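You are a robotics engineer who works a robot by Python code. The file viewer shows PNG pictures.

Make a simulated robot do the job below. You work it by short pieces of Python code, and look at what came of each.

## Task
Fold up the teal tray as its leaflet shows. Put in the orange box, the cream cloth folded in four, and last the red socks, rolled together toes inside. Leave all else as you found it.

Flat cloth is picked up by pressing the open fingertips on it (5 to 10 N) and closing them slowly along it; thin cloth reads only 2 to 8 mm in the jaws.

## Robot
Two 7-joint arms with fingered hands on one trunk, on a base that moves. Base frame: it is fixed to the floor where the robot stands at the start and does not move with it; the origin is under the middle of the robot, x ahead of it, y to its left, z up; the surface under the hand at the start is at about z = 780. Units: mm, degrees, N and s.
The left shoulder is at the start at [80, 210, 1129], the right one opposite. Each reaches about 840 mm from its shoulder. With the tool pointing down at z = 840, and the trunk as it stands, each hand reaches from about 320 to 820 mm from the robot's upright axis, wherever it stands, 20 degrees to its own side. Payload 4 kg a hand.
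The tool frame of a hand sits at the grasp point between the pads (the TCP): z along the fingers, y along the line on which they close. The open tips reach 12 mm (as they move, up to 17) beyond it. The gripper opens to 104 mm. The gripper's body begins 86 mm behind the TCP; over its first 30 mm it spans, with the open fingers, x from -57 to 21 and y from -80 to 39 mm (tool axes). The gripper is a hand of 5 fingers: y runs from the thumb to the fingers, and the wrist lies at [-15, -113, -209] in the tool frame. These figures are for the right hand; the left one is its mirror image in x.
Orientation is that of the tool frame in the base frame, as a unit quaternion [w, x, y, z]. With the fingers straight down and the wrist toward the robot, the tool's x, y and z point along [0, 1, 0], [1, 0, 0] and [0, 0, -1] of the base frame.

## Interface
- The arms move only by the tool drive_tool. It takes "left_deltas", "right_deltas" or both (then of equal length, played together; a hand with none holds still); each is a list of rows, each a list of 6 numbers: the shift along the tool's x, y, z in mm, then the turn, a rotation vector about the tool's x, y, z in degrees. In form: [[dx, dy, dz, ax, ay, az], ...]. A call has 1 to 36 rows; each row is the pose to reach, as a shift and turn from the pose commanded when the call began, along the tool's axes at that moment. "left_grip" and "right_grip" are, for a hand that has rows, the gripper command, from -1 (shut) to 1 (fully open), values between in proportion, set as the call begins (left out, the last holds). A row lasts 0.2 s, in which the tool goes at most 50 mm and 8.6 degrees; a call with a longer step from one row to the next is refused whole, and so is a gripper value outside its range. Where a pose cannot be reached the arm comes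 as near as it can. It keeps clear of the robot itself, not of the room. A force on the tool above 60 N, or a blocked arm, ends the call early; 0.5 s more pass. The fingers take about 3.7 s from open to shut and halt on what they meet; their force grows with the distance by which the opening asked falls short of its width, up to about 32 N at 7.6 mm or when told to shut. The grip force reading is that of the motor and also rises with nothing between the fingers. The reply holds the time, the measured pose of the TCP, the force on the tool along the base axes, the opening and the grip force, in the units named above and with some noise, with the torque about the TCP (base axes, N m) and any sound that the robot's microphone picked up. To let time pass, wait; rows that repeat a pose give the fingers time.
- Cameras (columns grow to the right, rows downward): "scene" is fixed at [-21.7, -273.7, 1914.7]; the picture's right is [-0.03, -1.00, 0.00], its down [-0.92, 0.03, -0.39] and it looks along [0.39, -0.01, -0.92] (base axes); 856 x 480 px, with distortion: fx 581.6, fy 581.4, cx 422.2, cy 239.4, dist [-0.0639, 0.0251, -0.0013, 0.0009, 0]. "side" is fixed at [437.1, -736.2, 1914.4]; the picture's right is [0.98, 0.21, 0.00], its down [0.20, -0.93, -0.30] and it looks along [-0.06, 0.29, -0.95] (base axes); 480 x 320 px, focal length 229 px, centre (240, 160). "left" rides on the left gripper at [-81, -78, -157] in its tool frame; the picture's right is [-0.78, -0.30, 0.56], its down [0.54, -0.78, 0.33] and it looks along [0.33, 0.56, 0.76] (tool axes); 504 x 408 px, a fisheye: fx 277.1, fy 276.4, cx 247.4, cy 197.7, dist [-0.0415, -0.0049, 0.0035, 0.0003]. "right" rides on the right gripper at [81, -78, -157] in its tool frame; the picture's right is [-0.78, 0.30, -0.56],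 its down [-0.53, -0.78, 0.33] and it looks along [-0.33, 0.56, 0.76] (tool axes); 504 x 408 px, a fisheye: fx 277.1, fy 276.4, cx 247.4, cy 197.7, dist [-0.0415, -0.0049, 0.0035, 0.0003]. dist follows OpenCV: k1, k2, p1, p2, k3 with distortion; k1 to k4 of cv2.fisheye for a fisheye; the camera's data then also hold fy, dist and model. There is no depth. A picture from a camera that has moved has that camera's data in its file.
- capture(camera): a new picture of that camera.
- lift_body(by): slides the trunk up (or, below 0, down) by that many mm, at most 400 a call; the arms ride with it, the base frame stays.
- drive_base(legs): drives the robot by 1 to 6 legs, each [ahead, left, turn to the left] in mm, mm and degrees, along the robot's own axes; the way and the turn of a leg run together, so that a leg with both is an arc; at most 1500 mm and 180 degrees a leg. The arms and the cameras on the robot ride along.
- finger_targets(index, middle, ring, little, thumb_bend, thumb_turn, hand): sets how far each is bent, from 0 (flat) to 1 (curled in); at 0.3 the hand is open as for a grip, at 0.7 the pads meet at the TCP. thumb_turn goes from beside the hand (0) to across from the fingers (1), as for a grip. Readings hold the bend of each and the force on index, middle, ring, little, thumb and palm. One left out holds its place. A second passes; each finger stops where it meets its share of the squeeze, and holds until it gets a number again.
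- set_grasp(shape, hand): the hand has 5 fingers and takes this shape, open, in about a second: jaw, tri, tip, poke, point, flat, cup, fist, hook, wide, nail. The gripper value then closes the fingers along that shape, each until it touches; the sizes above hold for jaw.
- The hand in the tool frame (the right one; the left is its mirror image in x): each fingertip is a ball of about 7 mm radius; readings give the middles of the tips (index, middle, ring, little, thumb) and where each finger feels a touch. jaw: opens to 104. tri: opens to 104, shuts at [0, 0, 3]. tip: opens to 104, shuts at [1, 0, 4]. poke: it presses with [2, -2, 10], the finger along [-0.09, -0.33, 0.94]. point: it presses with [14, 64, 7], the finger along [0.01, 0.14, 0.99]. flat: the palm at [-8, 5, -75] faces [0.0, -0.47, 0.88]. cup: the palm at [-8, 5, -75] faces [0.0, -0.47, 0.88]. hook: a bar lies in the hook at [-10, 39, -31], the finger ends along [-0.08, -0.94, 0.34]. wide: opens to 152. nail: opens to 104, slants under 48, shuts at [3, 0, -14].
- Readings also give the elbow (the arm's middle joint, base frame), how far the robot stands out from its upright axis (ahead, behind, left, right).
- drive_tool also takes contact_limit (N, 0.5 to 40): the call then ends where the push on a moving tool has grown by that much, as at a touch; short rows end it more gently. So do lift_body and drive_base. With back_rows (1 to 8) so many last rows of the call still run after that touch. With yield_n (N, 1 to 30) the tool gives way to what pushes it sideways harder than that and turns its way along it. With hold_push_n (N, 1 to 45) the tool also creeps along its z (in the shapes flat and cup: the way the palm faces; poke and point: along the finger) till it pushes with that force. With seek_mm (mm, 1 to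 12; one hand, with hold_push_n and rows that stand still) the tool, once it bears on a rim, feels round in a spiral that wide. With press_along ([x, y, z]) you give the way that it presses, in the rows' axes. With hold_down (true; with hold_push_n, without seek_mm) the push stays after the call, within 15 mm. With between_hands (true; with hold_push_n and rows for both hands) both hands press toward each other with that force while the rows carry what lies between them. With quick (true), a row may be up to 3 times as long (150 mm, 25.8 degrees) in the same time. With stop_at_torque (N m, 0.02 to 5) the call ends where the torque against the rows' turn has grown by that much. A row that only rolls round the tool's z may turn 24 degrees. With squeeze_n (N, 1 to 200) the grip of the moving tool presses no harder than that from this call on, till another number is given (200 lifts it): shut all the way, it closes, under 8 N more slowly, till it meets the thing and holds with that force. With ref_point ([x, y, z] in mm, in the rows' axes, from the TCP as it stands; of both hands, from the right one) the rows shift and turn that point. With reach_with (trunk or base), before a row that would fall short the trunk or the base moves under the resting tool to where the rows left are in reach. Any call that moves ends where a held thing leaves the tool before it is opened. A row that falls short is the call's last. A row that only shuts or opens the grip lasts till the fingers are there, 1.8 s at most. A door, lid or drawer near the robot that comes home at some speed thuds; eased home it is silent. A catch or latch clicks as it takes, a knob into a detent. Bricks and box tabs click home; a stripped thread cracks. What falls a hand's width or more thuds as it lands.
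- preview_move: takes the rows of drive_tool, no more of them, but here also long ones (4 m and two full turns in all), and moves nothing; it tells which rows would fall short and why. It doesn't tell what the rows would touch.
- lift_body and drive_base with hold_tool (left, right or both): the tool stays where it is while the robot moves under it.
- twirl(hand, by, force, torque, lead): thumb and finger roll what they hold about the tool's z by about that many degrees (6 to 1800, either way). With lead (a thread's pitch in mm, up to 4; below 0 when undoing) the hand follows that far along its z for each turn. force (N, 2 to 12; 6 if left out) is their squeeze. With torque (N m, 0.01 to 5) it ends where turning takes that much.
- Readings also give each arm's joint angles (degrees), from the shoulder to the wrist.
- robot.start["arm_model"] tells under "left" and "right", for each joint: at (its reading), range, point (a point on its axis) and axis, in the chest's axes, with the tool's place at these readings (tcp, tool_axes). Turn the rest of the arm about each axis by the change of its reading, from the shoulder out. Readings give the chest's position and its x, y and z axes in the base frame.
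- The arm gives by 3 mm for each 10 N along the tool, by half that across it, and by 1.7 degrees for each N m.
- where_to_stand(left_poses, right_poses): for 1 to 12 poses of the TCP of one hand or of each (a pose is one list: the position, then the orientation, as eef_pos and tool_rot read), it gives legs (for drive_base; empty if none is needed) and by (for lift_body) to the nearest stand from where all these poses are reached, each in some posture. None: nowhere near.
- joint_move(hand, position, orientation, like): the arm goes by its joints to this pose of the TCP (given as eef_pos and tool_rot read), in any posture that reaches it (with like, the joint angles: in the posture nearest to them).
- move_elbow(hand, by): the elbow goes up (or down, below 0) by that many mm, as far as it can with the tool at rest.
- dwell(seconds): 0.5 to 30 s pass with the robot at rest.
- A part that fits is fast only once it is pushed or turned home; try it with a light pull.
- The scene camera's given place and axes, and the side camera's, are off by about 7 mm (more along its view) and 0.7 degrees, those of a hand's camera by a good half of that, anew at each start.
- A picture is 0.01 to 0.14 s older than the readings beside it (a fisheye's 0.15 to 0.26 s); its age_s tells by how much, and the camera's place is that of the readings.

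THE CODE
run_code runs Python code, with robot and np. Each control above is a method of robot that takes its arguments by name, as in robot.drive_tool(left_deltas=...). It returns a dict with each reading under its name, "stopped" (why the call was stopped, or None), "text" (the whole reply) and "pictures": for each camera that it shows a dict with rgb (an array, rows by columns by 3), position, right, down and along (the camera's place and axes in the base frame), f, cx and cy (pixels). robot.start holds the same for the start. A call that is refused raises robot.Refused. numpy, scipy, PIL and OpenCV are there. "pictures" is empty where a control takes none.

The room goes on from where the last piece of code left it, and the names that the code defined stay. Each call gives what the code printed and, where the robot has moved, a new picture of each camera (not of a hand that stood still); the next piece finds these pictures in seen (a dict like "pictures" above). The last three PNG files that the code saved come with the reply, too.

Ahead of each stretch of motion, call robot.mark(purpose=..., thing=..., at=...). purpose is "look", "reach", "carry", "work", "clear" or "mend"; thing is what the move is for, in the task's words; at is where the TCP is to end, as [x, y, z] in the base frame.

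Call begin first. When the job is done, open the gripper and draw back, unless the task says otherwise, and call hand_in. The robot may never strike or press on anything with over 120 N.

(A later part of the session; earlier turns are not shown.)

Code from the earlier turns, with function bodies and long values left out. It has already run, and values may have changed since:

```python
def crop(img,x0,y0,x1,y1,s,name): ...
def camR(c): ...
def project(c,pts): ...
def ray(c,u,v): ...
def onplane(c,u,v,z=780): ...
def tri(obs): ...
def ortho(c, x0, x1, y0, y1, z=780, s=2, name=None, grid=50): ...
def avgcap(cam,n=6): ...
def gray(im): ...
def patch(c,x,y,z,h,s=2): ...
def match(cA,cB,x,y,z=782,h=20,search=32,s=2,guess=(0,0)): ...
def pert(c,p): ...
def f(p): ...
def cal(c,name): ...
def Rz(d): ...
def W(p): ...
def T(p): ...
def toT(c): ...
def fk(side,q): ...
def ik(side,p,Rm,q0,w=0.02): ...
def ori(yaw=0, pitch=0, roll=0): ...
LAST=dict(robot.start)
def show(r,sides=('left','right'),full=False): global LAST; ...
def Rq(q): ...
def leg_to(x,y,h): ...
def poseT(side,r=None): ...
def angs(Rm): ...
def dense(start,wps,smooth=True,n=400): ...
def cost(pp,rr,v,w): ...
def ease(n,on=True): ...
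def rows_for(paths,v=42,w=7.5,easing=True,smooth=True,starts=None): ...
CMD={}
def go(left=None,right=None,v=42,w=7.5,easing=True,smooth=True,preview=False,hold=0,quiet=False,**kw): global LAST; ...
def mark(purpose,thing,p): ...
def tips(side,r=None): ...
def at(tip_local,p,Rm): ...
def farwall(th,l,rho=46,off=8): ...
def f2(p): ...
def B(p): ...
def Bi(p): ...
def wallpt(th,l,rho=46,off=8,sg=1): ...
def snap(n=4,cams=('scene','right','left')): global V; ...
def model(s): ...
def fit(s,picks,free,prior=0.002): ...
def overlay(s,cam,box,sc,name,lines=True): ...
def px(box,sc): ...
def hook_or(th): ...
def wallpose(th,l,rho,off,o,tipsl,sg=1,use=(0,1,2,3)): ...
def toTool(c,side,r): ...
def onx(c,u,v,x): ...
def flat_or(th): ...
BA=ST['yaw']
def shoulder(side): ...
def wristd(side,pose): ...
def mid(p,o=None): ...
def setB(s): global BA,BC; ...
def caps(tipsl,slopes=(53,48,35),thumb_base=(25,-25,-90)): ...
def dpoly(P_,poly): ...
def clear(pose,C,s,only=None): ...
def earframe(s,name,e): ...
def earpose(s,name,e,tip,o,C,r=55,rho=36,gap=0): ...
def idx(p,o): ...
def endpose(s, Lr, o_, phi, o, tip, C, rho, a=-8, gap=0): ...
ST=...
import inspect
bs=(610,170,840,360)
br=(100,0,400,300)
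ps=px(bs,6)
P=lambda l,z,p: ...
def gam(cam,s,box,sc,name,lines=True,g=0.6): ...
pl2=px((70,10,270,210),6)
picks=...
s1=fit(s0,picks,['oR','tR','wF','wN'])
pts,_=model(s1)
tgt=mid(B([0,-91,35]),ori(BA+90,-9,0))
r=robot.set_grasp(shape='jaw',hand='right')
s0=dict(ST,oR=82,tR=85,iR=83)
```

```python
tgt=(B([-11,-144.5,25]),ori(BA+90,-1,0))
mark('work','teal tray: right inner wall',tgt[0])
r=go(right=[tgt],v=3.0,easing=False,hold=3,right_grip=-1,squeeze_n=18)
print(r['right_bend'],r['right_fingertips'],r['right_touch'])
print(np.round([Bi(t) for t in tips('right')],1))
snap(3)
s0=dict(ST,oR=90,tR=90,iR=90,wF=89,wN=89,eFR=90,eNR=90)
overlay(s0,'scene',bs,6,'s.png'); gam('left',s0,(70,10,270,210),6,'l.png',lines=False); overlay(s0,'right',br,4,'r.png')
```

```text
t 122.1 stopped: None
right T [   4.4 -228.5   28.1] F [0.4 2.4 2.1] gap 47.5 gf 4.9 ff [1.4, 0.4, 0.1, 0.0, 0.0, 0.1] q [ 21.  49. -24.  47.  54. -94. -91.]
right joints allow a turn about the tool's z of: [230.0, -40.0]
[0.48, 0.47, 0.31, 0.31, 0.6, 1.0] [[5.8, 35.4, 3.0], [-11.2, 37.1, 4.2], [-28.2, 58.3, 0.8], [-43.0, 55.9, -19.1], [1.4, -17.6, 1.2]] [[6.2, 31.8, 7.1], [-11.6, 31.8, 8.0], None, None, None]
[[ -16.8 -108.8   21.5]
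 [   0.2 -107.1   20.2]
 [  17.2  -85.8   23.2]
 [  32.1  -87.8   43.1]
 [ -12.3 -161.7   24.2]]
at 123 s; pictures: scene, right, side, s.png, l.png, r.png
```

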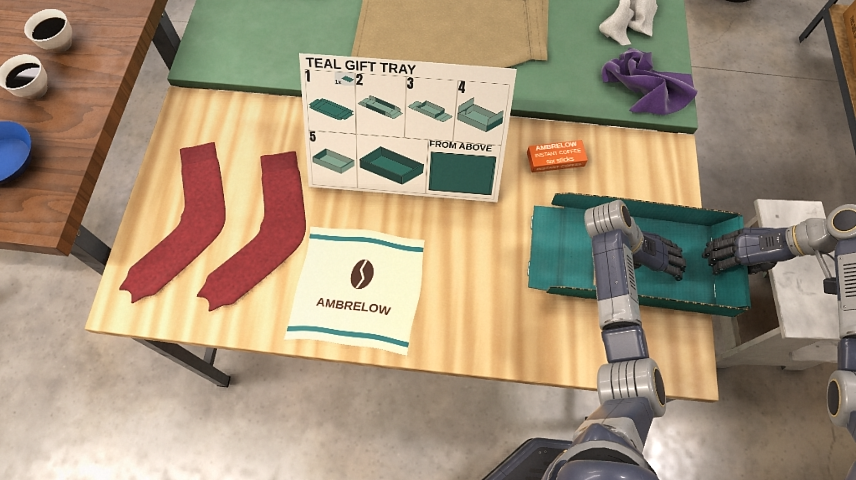

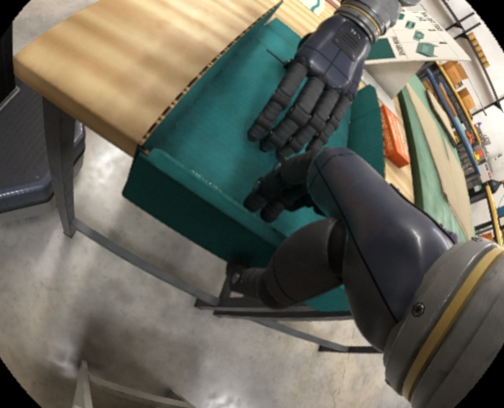

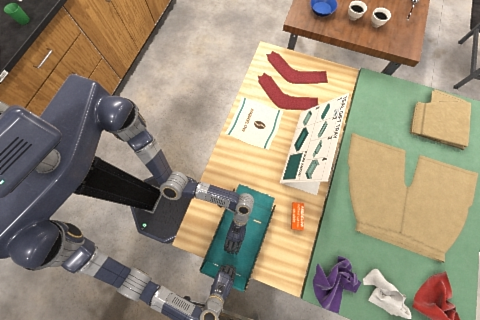

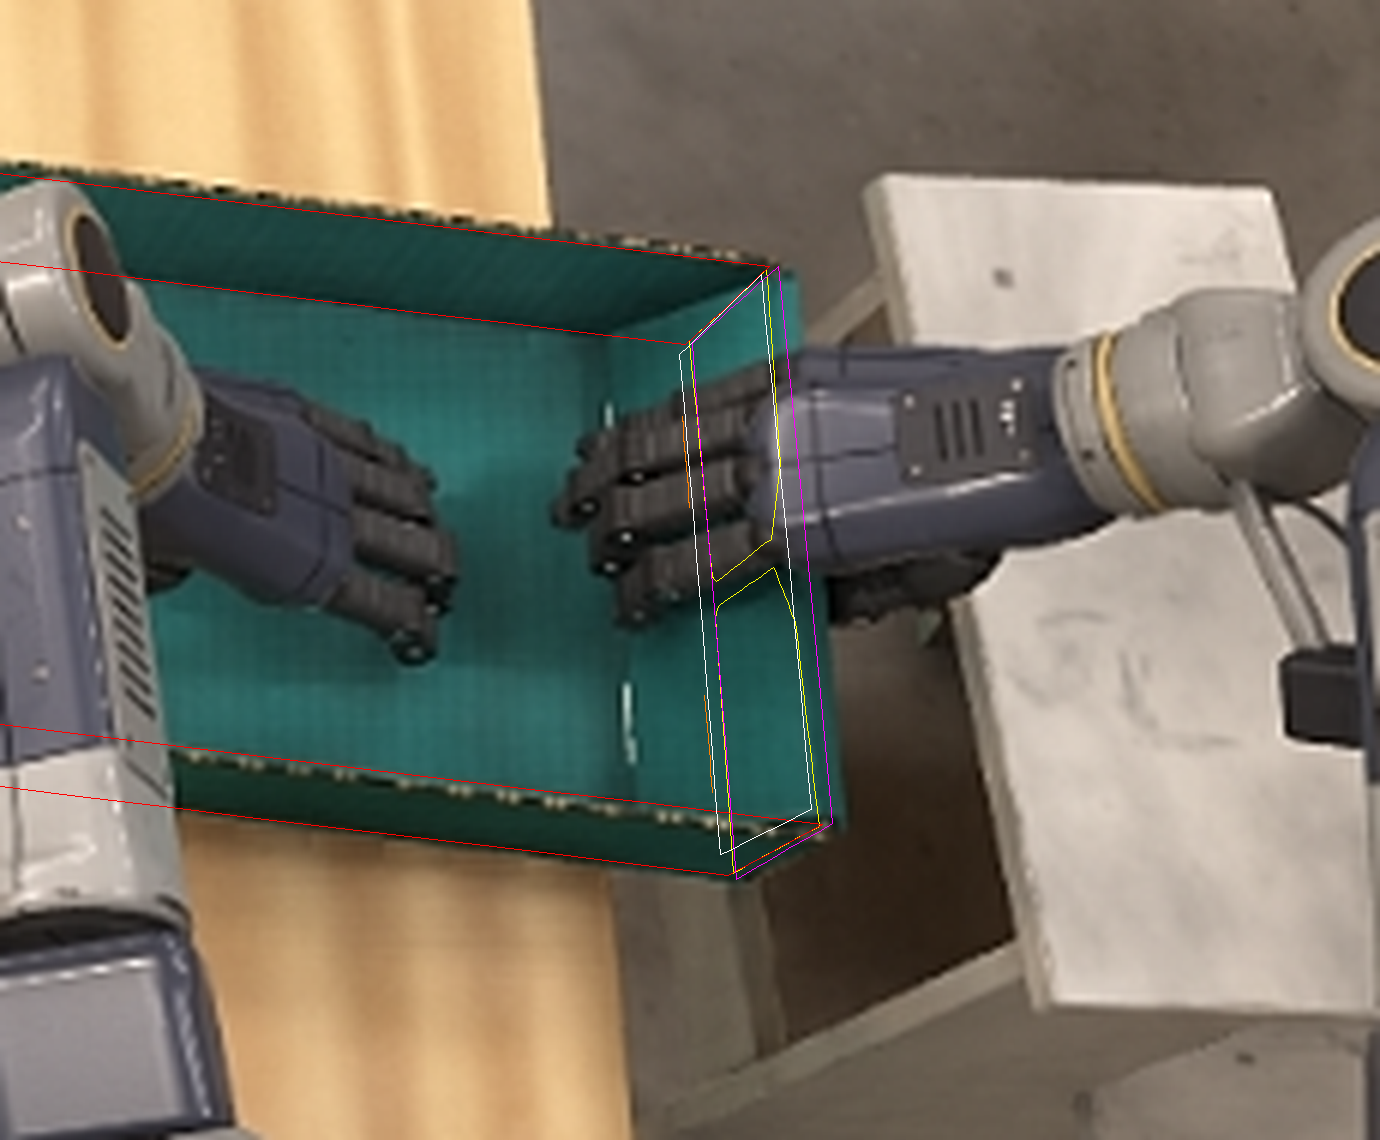

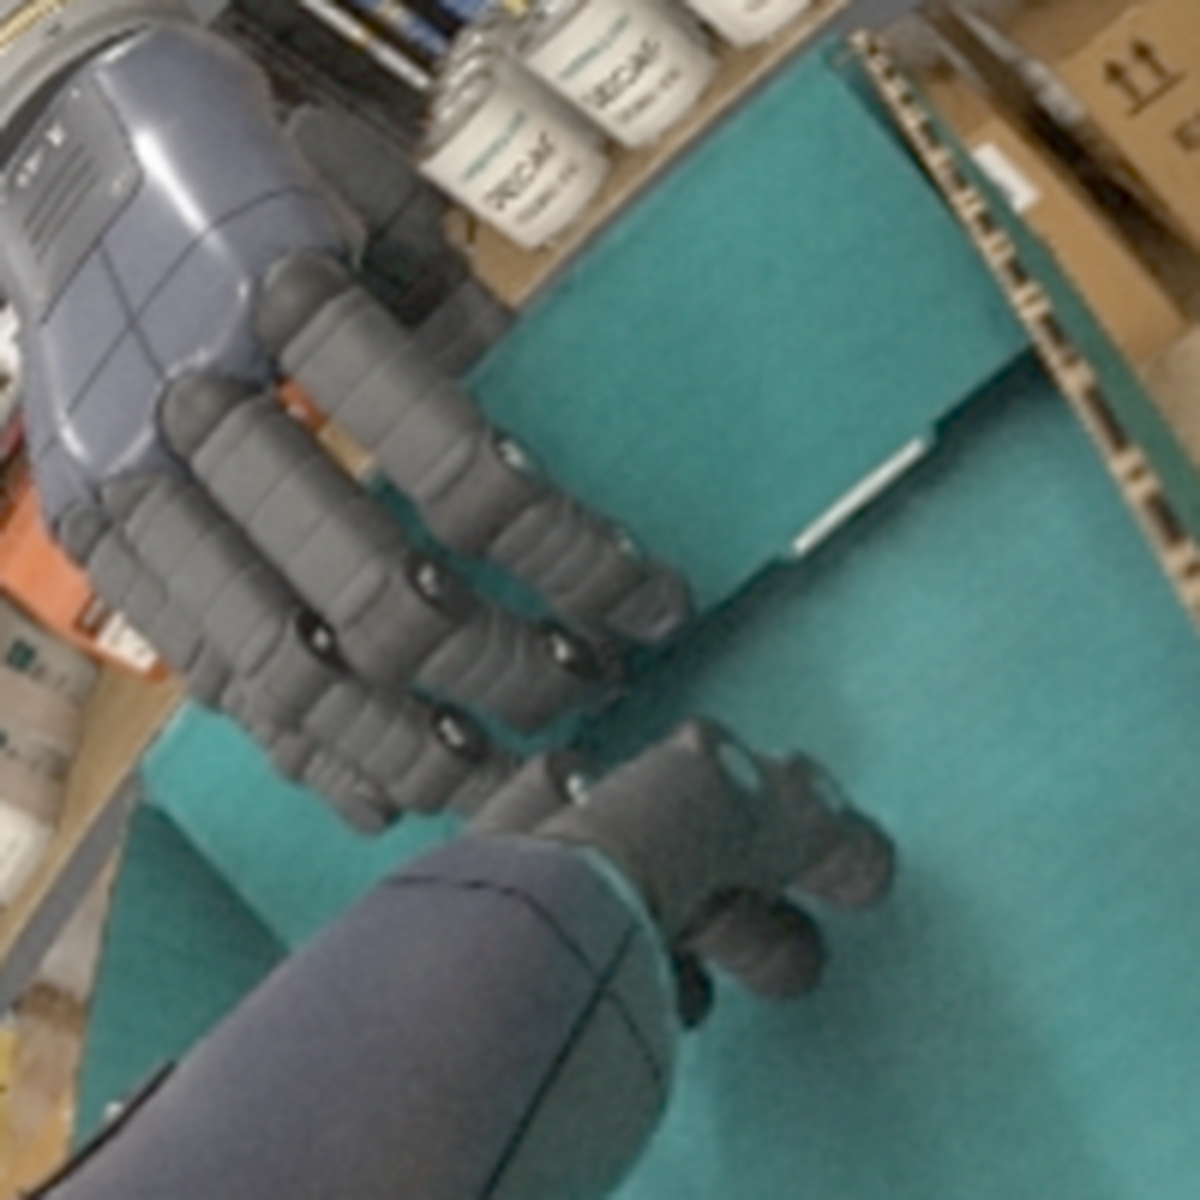

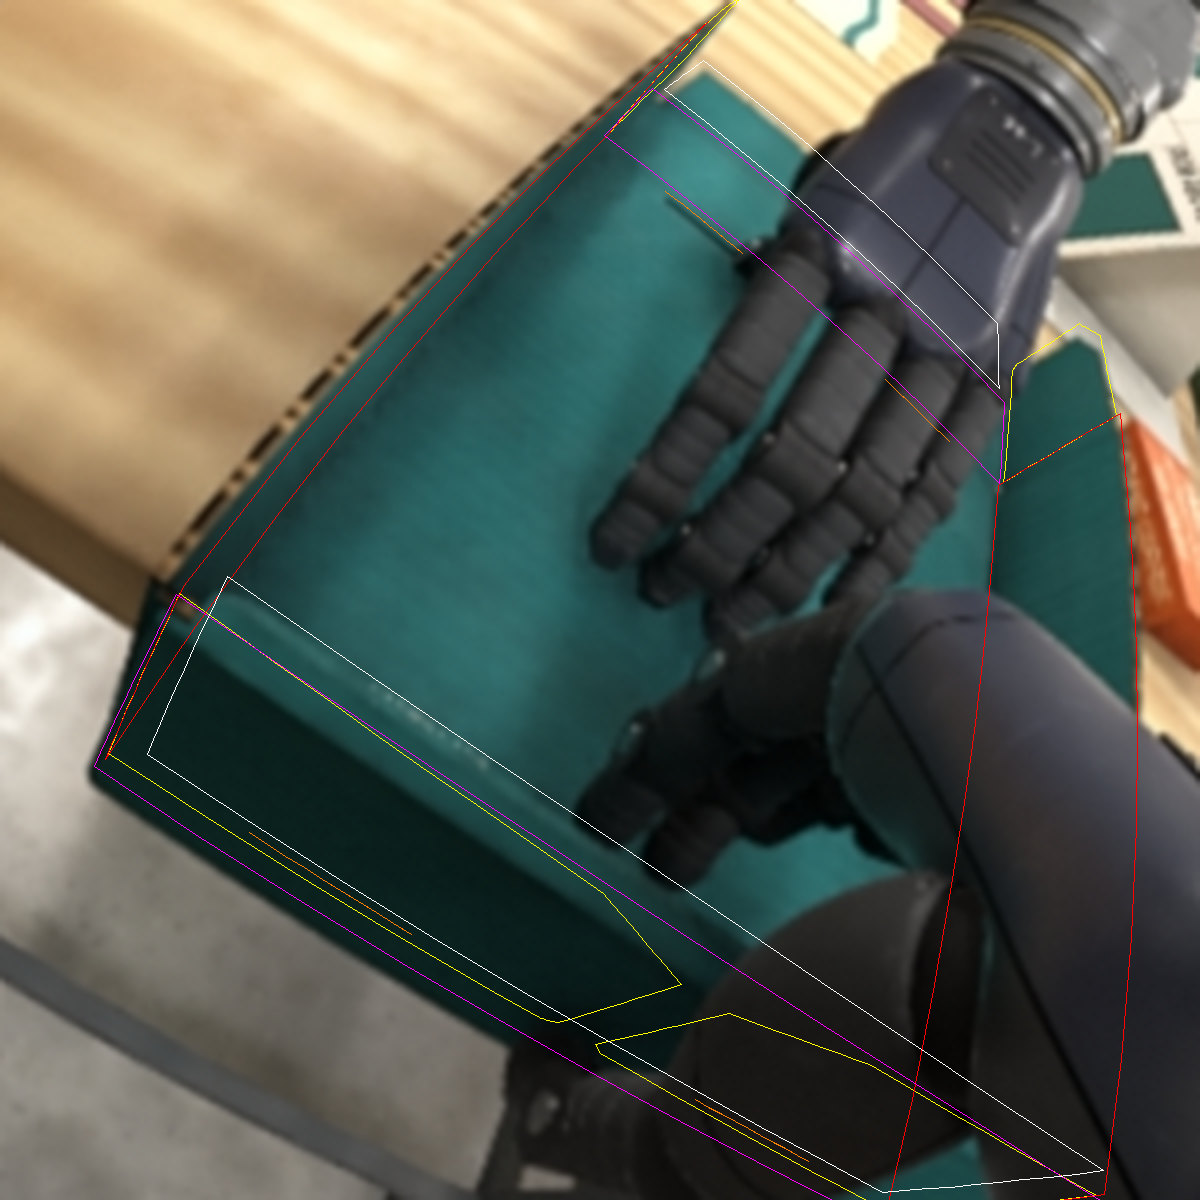

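```python
tgt=(B([-11,-149,25]),ori(BA+90,-1,0))
r=go(right=[tgt],v=2.0,easing=False,hold=8,right_grip=-1,squeeze_n=18)
print(r['right_bend'],r['right_fingertips'],r['right_touch'])
print(np.round([Bi(t) for t in tips('right')],1))
snap(3)
overlay(s0,'scene',bs,6,'s.png'); gam('left',s0,(70,10,270,210),6,'l.png',lines=False)
```

```text
t 127.8 stopped: None
right T [   4.5 -232.8   28. ] F [-0.9  2.9  1. ] gap 47.9 gf 5.4 ff [1.4, 0.8, 0.0, 0.0, 0.0, 0.1] q [ 22.  49. -24.  47.  54. -94. -91.]
right joints allow a turn about the tool's z of: [230.0, -40.0]
[0.47, 0.47, 0.31, 0.31, 0.6, 1.0] [[6.5, 36.9, 3.5], [-11.2, 37.7, 3.9], [-28.2, 58.3, 0.8], [-43.0, 55.9, -19.1], [1.4, -17.6, 1.2]] [[6.6, 32.9, 7.4], [-11.5, 32.1, 7.5], None, None, None]
[[ -17.3 -111.6   20.9]
 [   0.4 -110.8   20.4]
 [  17.4  -90.1   23.1]
 [  32.3  -92.1   43. ]
 [ -12.1 -166.1   24.1]]
at 129 s; pictures: scene, right, side, s.png, l.png
```

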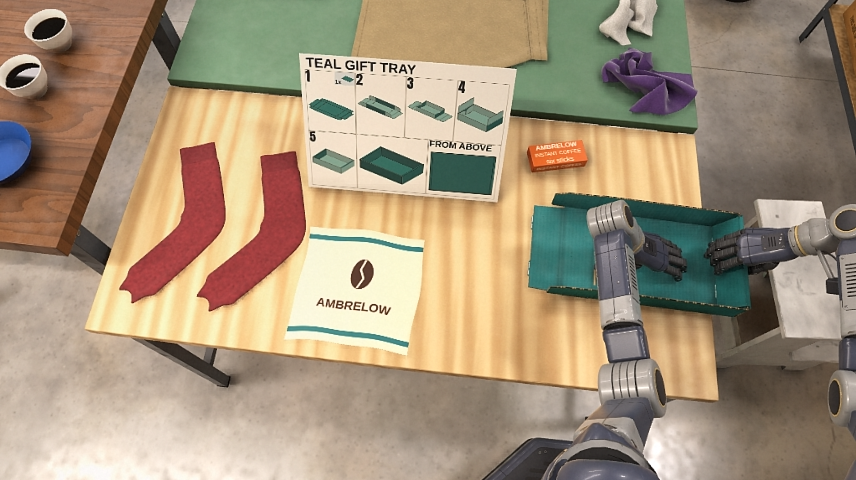

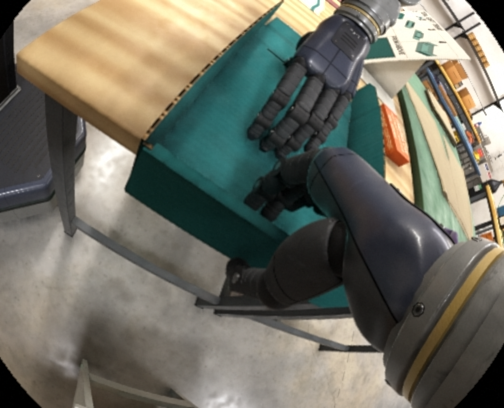

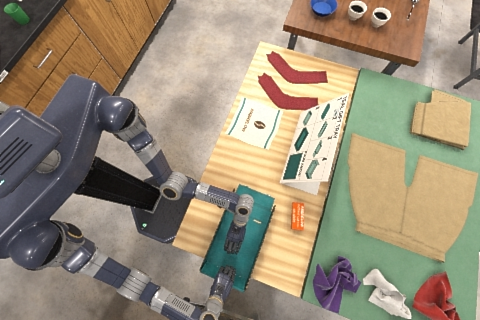

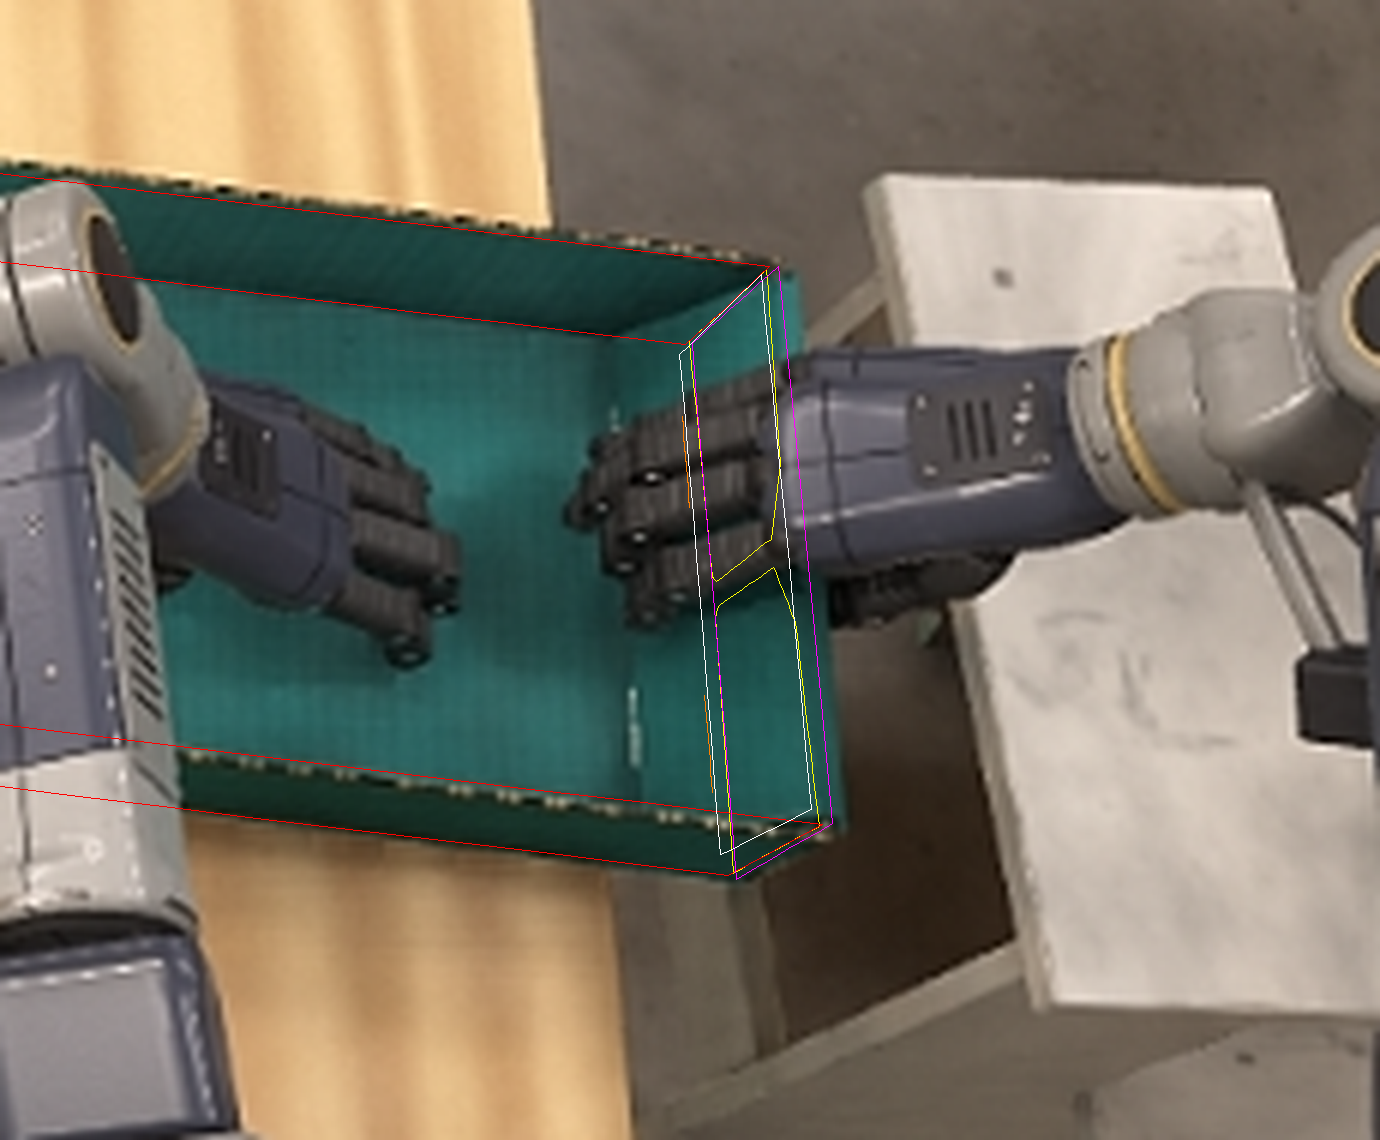

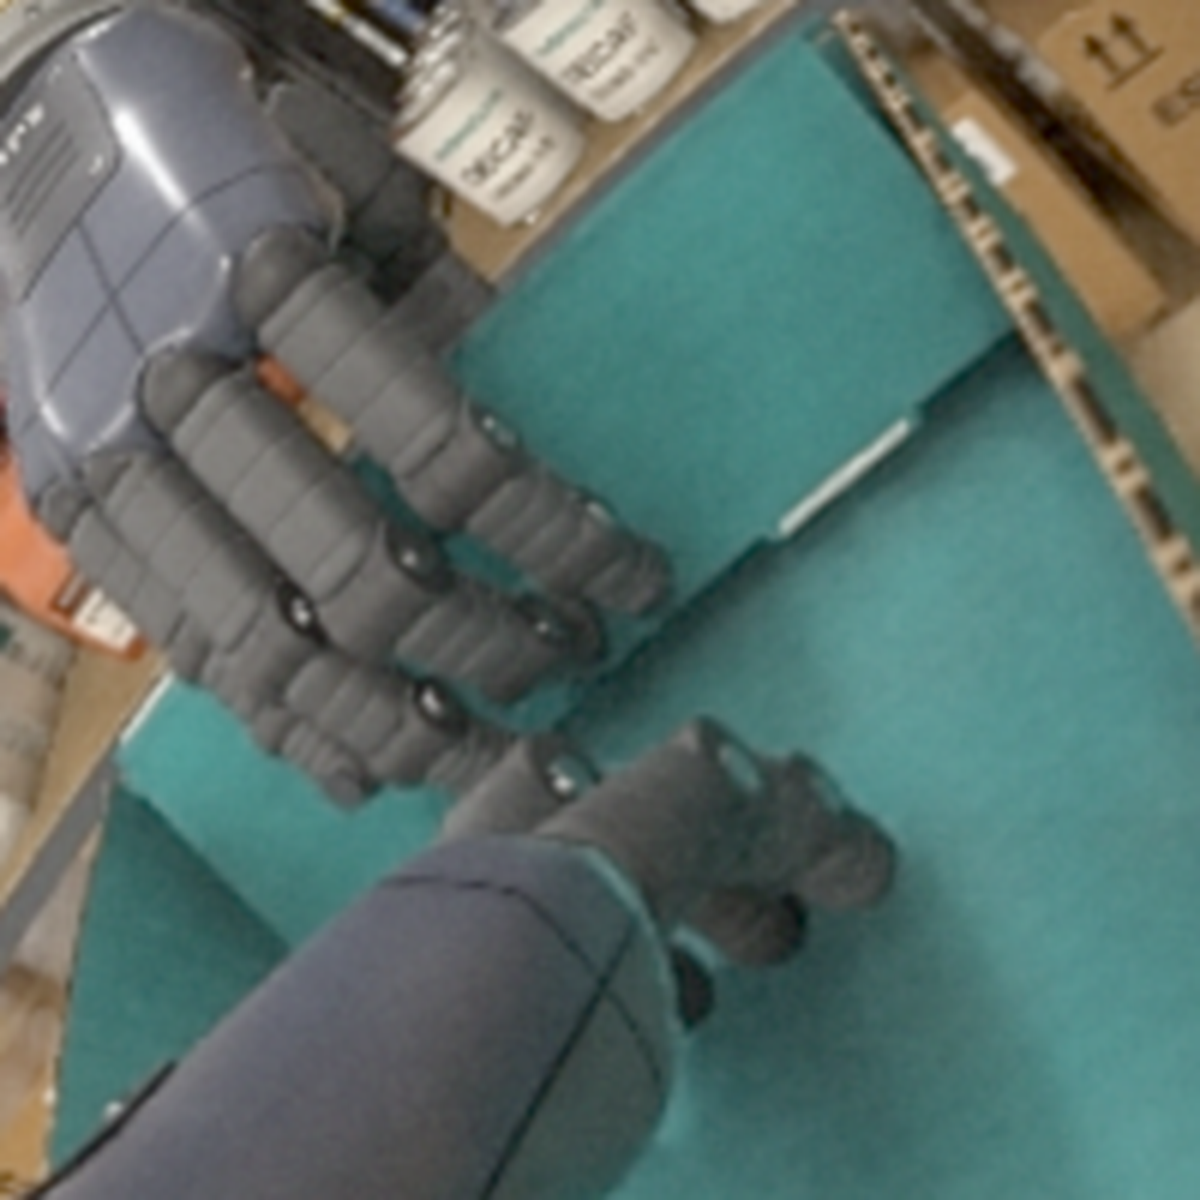

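```python
r=robot.finger_targets(hand='right',thumb_bend=0.71); show(r,('right',)); print(r['right_bend'],r['right_fingertips'],r['right_touch'])
r=robot.finger_targets(hand='right',index=0.72,middle=0.72,ring=0.72); show(r,('right','left')); print(r['right_bend'],r['right_fingertips'],r['right_touch'])
print(np.round([Bi(t) for t in tips('right')],1))
snap(3)
overlay(s0,'scene',bs,6,'s.png'); gam('left',s0,(70,10,270,210),6,'l.png',lines=False)
```

```text
t 132.0 stopped: None
right T [   5.  -236.5   28.3] F [-1.2 -4.8  1.5] gap 27.4 gf 5.0 ff [1.4, 0.8, 0.1, 0.0, 7.4, 0.0] q [ 22.  49. -24.  46.  54. -94. -91.]
[0.47, 0.46, 0.31, 0.31, 0.76, 1.0] [[6.5, 36.9, 3.5], [-11.2, 37.7, 3.9], [-28.2, 58.3, 0.8], [-43.0, 55.9, -19.1], [1.3, -5.7, 3.6]] [[6.8, 32.1, 5.9], [-11.0, 31.6, 7.1], None, None, [1.0, -0.5, 2.5]]
t 133.3 stopped: None
right T [   5.  -236.8   27. ] F [-0.8 -4.9  3.3] gap 21.8 gf 9.2 ff [1.0, 0.5, 4.4, 0.0, 12.4, 0.0] q [ 22.  49. -24.  46.  54. -94. -91.]
left T [-12.  -33.2  -4.6] F [-1.9  2.9 22.2] gap 151.9 gf 0.1 ff [0.1, 13.2, 0.1, 0.1, 5.8, 0.1] q [-31.  48.  49.  49.   4. -88. -96.]
[0.51, 0.5, 0.53, 0.31, 0.73, 1.0] [[6.1, 31.3, 4.6], [-10.9, 32.1, 4.5], [-29.1, 28.9, 1.7], [-44.8, 55.7, -18.8], [-0.7, -5.1, 2.4]] [[6.5, 25.5, 5.7], [-10.5, 25.6, 8.1], [-30.1, 23.9, 3.9], None, [0.6, 0.8, 1.5]]
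[[ -16.4 -121.2   18.9]
 [   0.6 -120.4   18.9]
 [  18.9 -123.5   21.6]
 [  34.6  -96.3   41.6]
 [  -9.5 -157.5   21.7]]
at 133 s; pictures: scene, right, side, s.png, l.png
```

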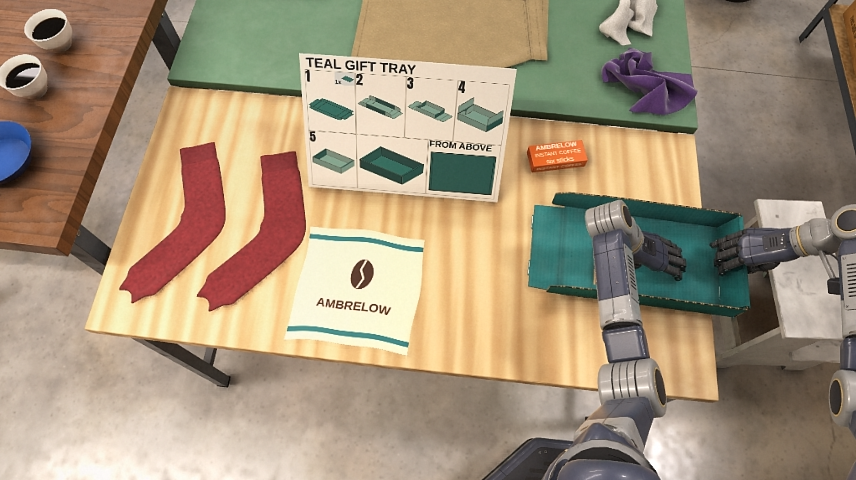

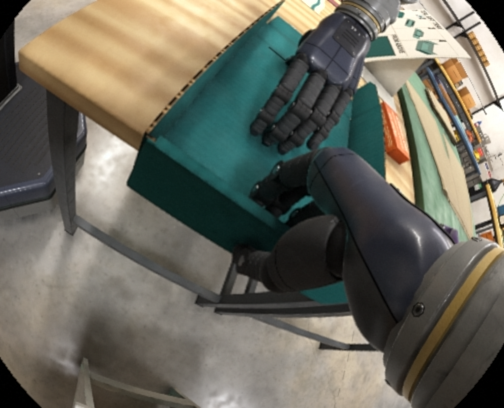

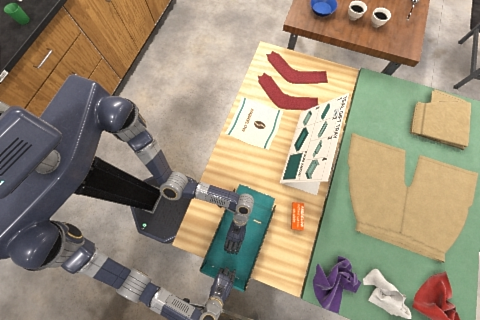

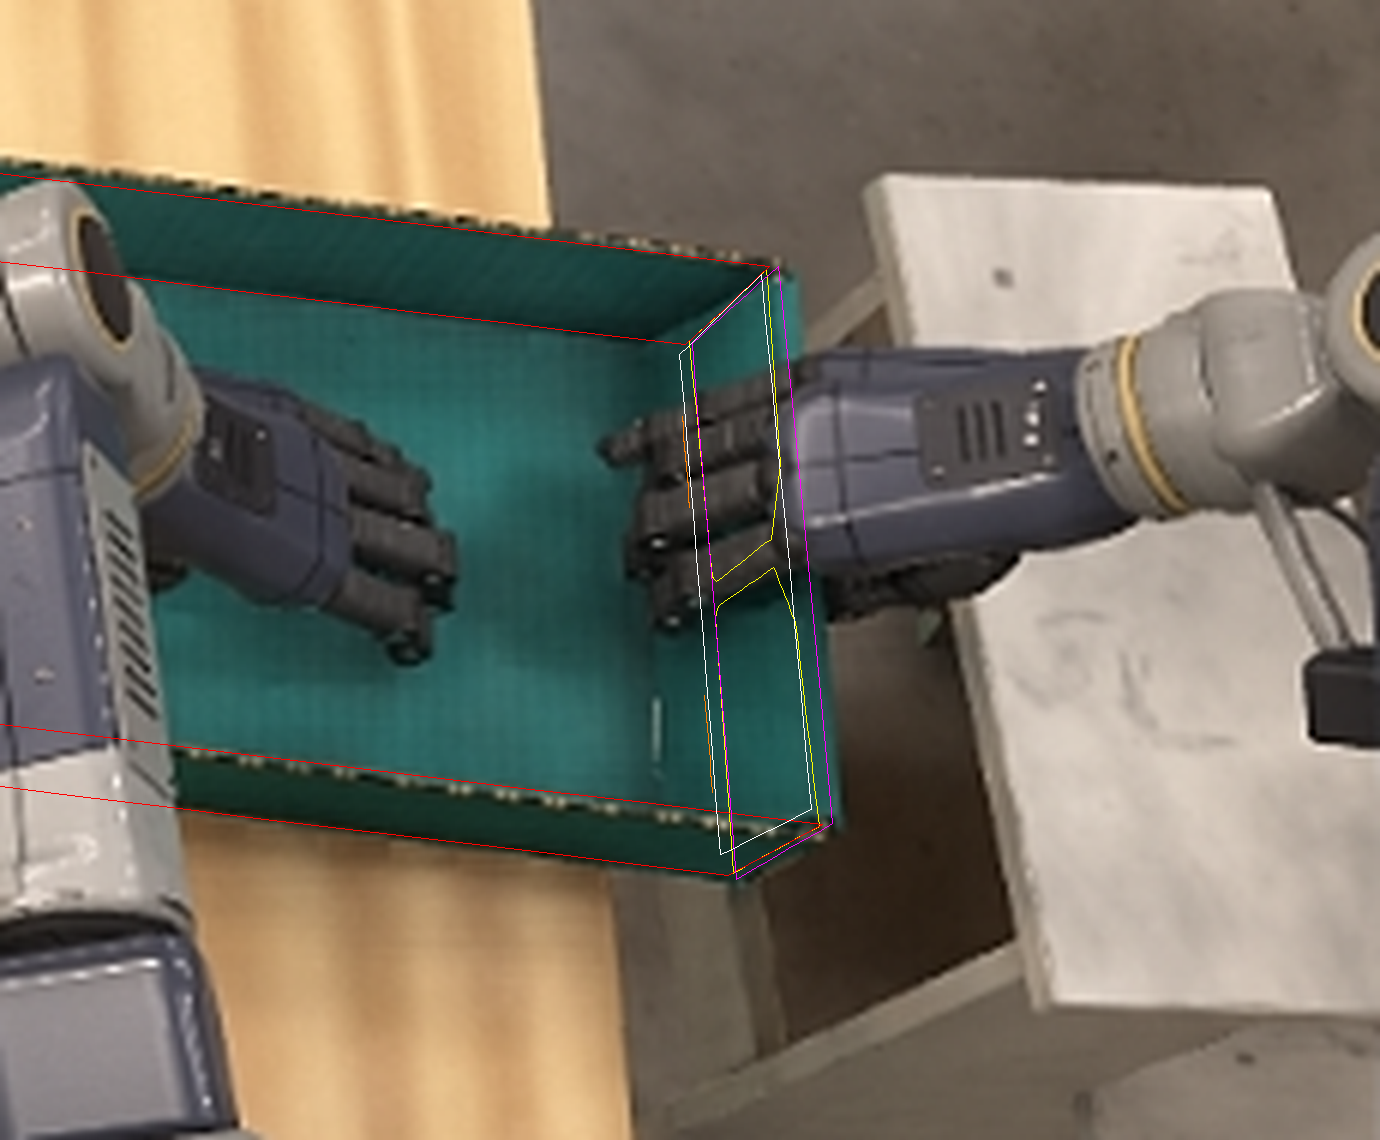

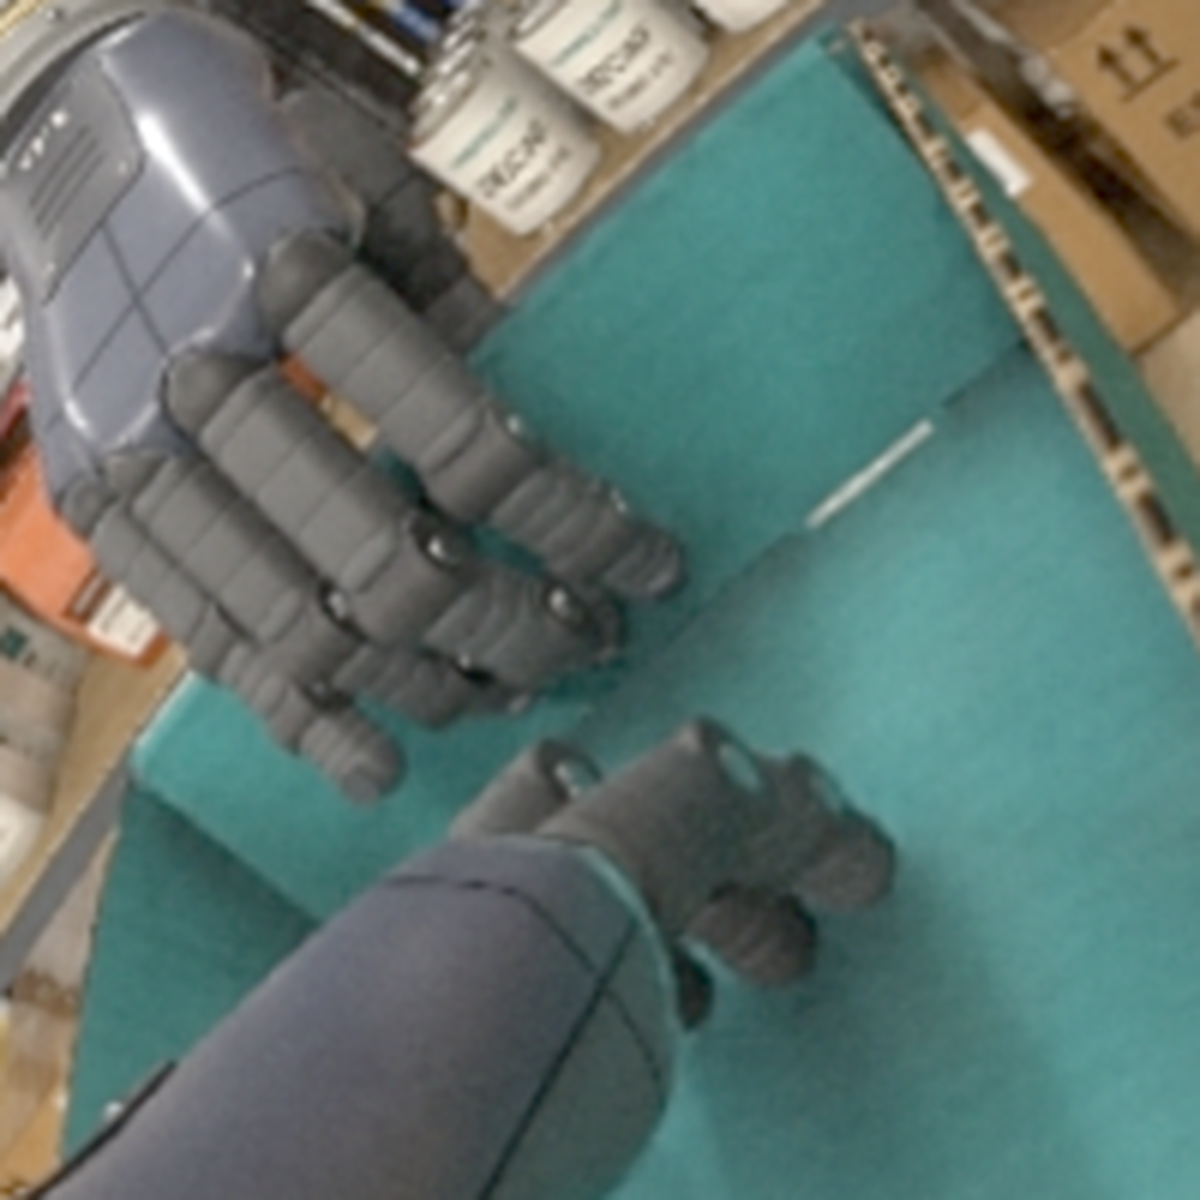

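```python
tgt=(B([-11,-147,25]),ori(BA+90,-1,0))
r=go(right=[tgt],v=2.0,easing=False,hold=2,squeeze_n=32)
print(r['right_bend'],r['right_fingertips'])
r=robot.finger_targets(hand='right',index=0.75,middle=0.75,ring=0.75); show(r,('right','left')); print(r['right_bend'],r['right_fingertips'],r['right_touch'])
print(np.round([Bi(t) for t in tips('right')],1))
snap(3)
overlay(s0,'scene',bs,6,'s.png'); gam('left',s0,(70,10,270,210),6,'l.png',lines=False)
```

```text
t 134.4 stopped: None
right T [   5.  -231.5   28.3] F [-0.1 -1.1  3.1] gap 23.6 gf 6.4 ff [0.1, 0.0, 5.4, 0.1, 6.6, 0.0] q [ 21.  49. -24.  46.  54. -94. -91.]
right joints allow a turn about the tool's z of: [230.0, -40.0]
[0.54, 0.54, 0.58, 0.31, 0.69, 1.0] [[6.8, 26.6, 4.1], [-10.5, 27.8, 3.6], [-28.7, 22.7, 1.6], [-44.8, 55.7, -18.8], [-0.2, -11.9, 2.0]]
t 135.3 stopped: None
right T [   5.  -230.8   28.6] F [-1.6 -1.   4.7] gap 16.2 gf 18.3 ff [6.7, 5.2, 5.4, 0.0, 18.8, 0.1] q [ 21.  49. -24.  47.  54. -94. -91.]
left T [-11.6 -32.3  -5. ] F [ 1.   2.2 20.1] gap 151.9 gf 0.1 ff [0.0, 12.9, 0.1, 0.0, 5.0, 0.0] q [-31.  48.  49.  48.   4. -88. -96.]
[0.61, 0.61, 0.61, 0.31, 0.7, 1.0] [[8.5, 18.5, 4.8], [-12.2, 19.2, 3.1], [-29.4, 17.8, 1.5], [-43.1, 55.7, -19.0], [-0.9, -11.9, 4.1]] [[7.7, 15.9, 5.0], [-11.4, 13.6, 5.1], [-29.1, 12.9, 3.3], None, [-0.8, -6.5, 3.8]]
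[[ -18.9 -128.1   20.5]
 [   1.8 -127.3   22.1]
 [  19.  -128.6   23.7]
 [  32.6  -90.2   43.5]
 [  -9.4 -158.4   21.7]]
at 136 s; pictures: scene, right, side, s.png, l.png
```

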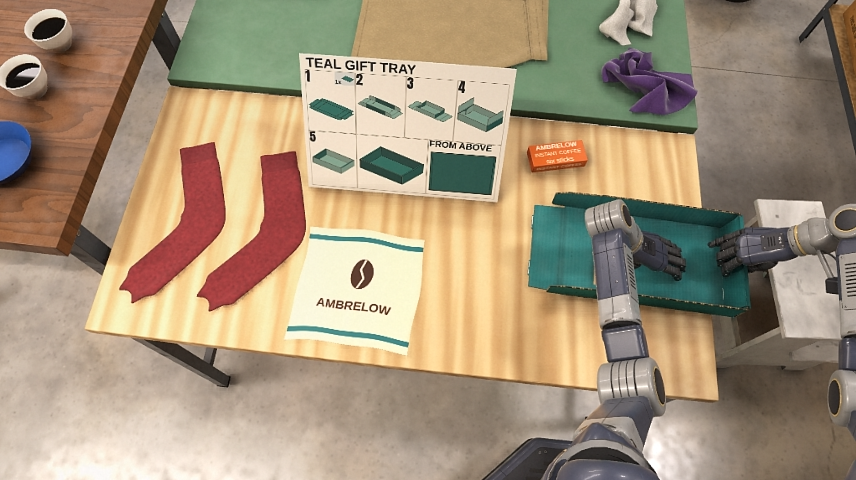

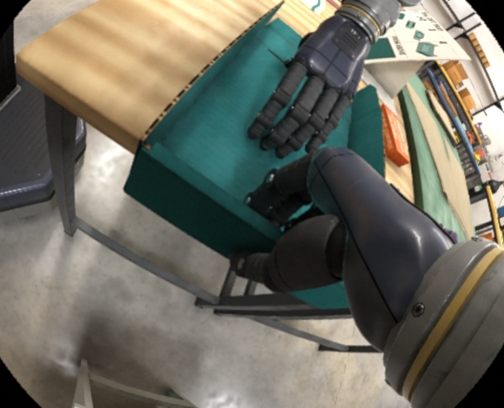

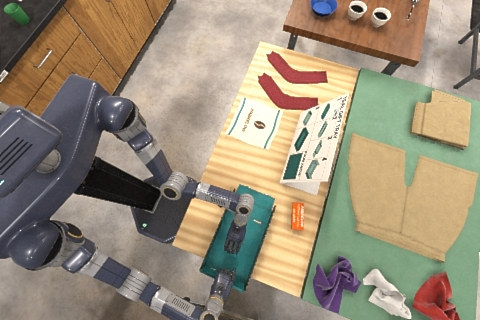

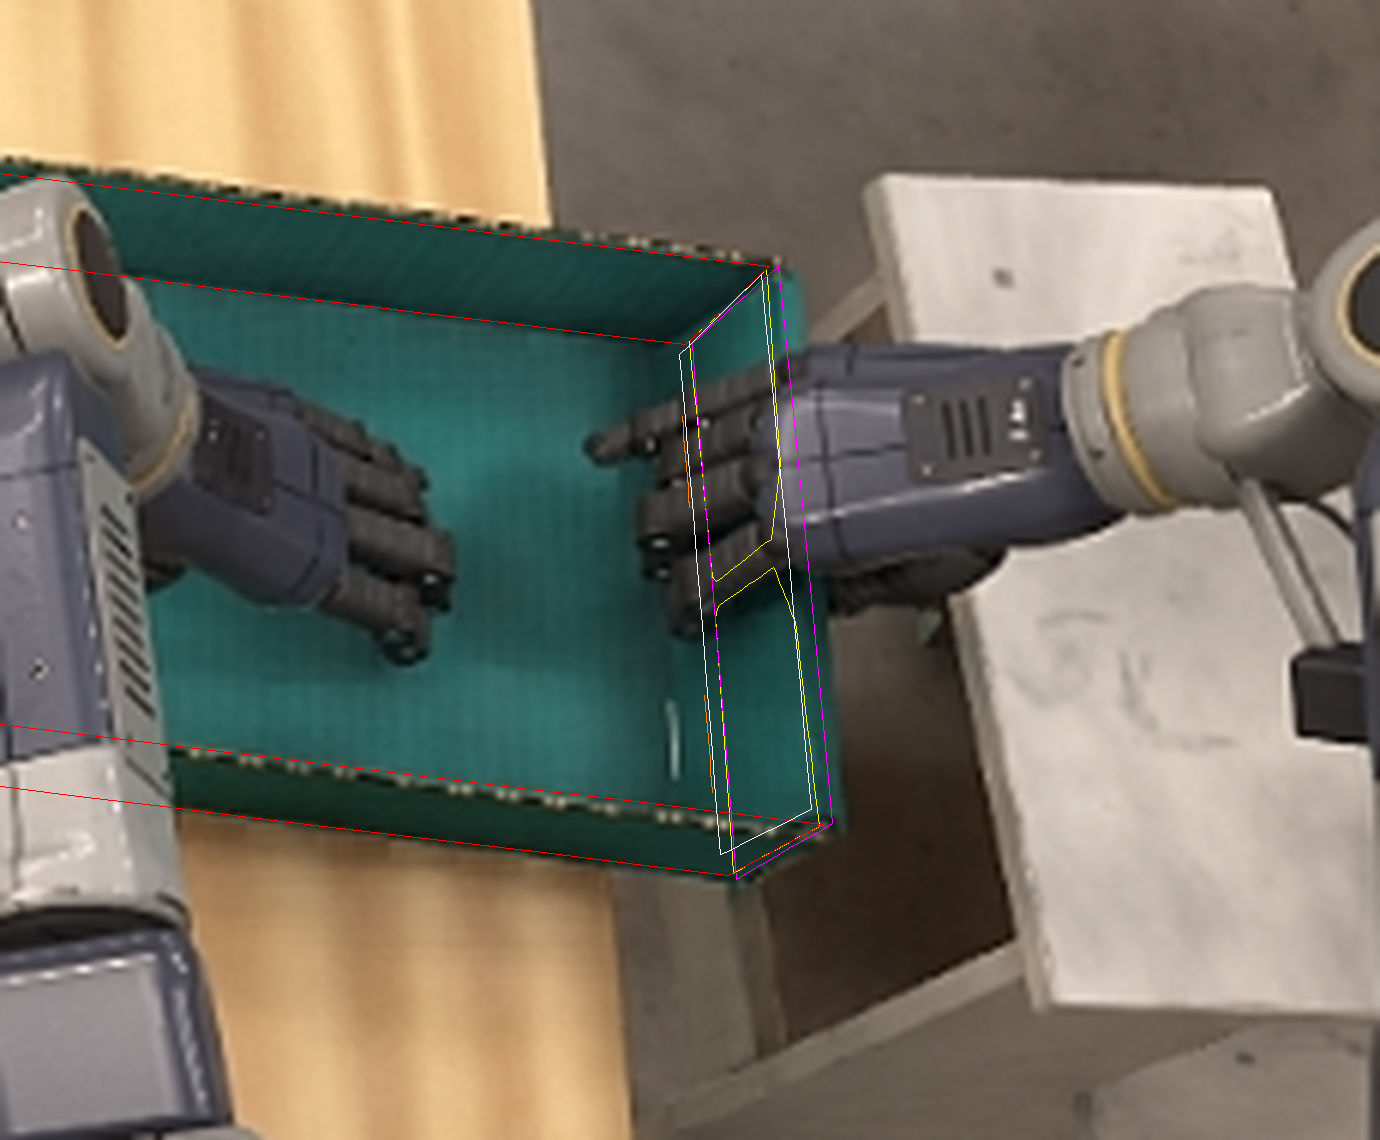

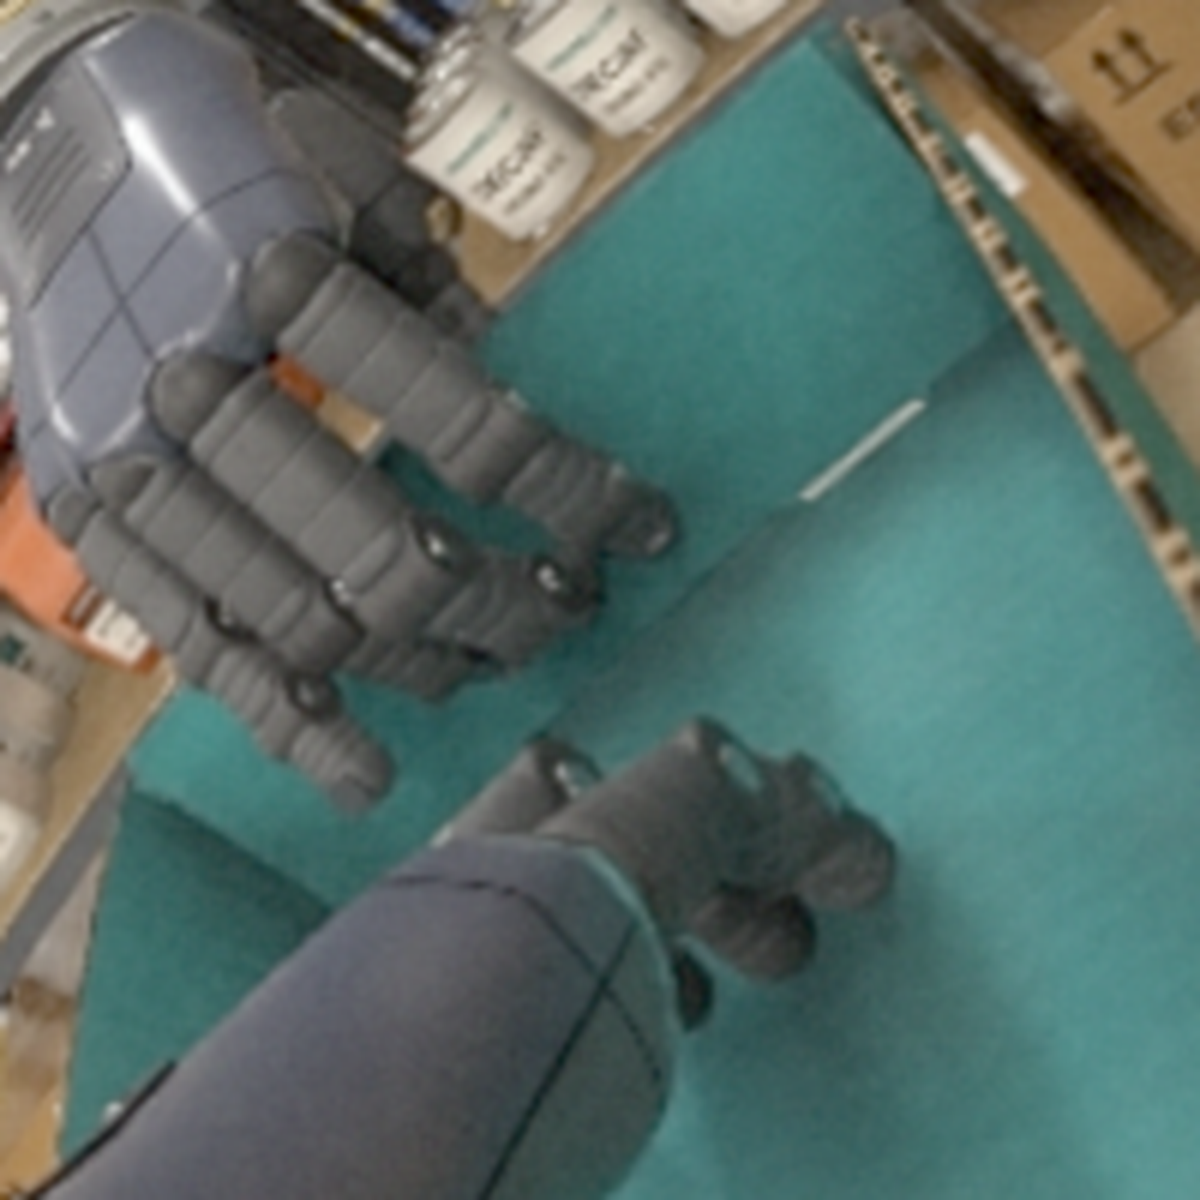

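```python
r=robot.dwell(seconds=0.6); show(r,('right','left')); print(r['right_bend'],r['right_fingertips'],r['right_touch'])
print(np.round([Bi(t) for t in tips('right')],1))
snap(4)
overlay(s0,'scene',(680,190,780,330),9,'s.png'); gam('left',s0,(70,10,270,210),6,'l.png',lines=True); gam('right',s0,(110,120,290,280),7,'r.png',lines=False)
```

```text
t 138.1 stopped: None
right T [   4.9 -232.5   28.4] F [-1.5 -3.4  3.9] gap 13.0 gf 16.1 ff [5.9, 4.4, 4.6, 0.0, 18.1, 0.0] q [ 21.  49. -24.  47.  54. -94. -91.]
left T [-11.3 -32.4  -4.9] F [ 1.2  2.5 19.8] gap 151.9 gf 0.0 ff [0.0, 12.8, 0.0, 0.0, 4.8, 0.0] q [-31.  48.  49.  48.   4. -88. -96.]
[0.62, 0.63, 0.62, 0.31, 0.73, 1.0] [[8.5, 17.6, 3.8], [-11.0, 17.7, 2.4], [-28.1, 16.5, 2.2], [-43.1, 55.7, -19.0], [-0.7, -9.4, 4.9]] [[7.7, 13.2, 5.6], [-10.9, 13.5, 4.4], [-29.5, 12.0, 2.7], None, [-1.3, -3.9, 2.9]]
[[ -18.9 -130.7   21.3]
 [   0.6 -130.5   22.6]
 [  17.7 -131.7   22.8]
 [  32.7  -92.    43.2]
 [  -9.6 -157.7   20.7]]
at 138 s; pictures: scene, side, s.png, l.png, r.png
```

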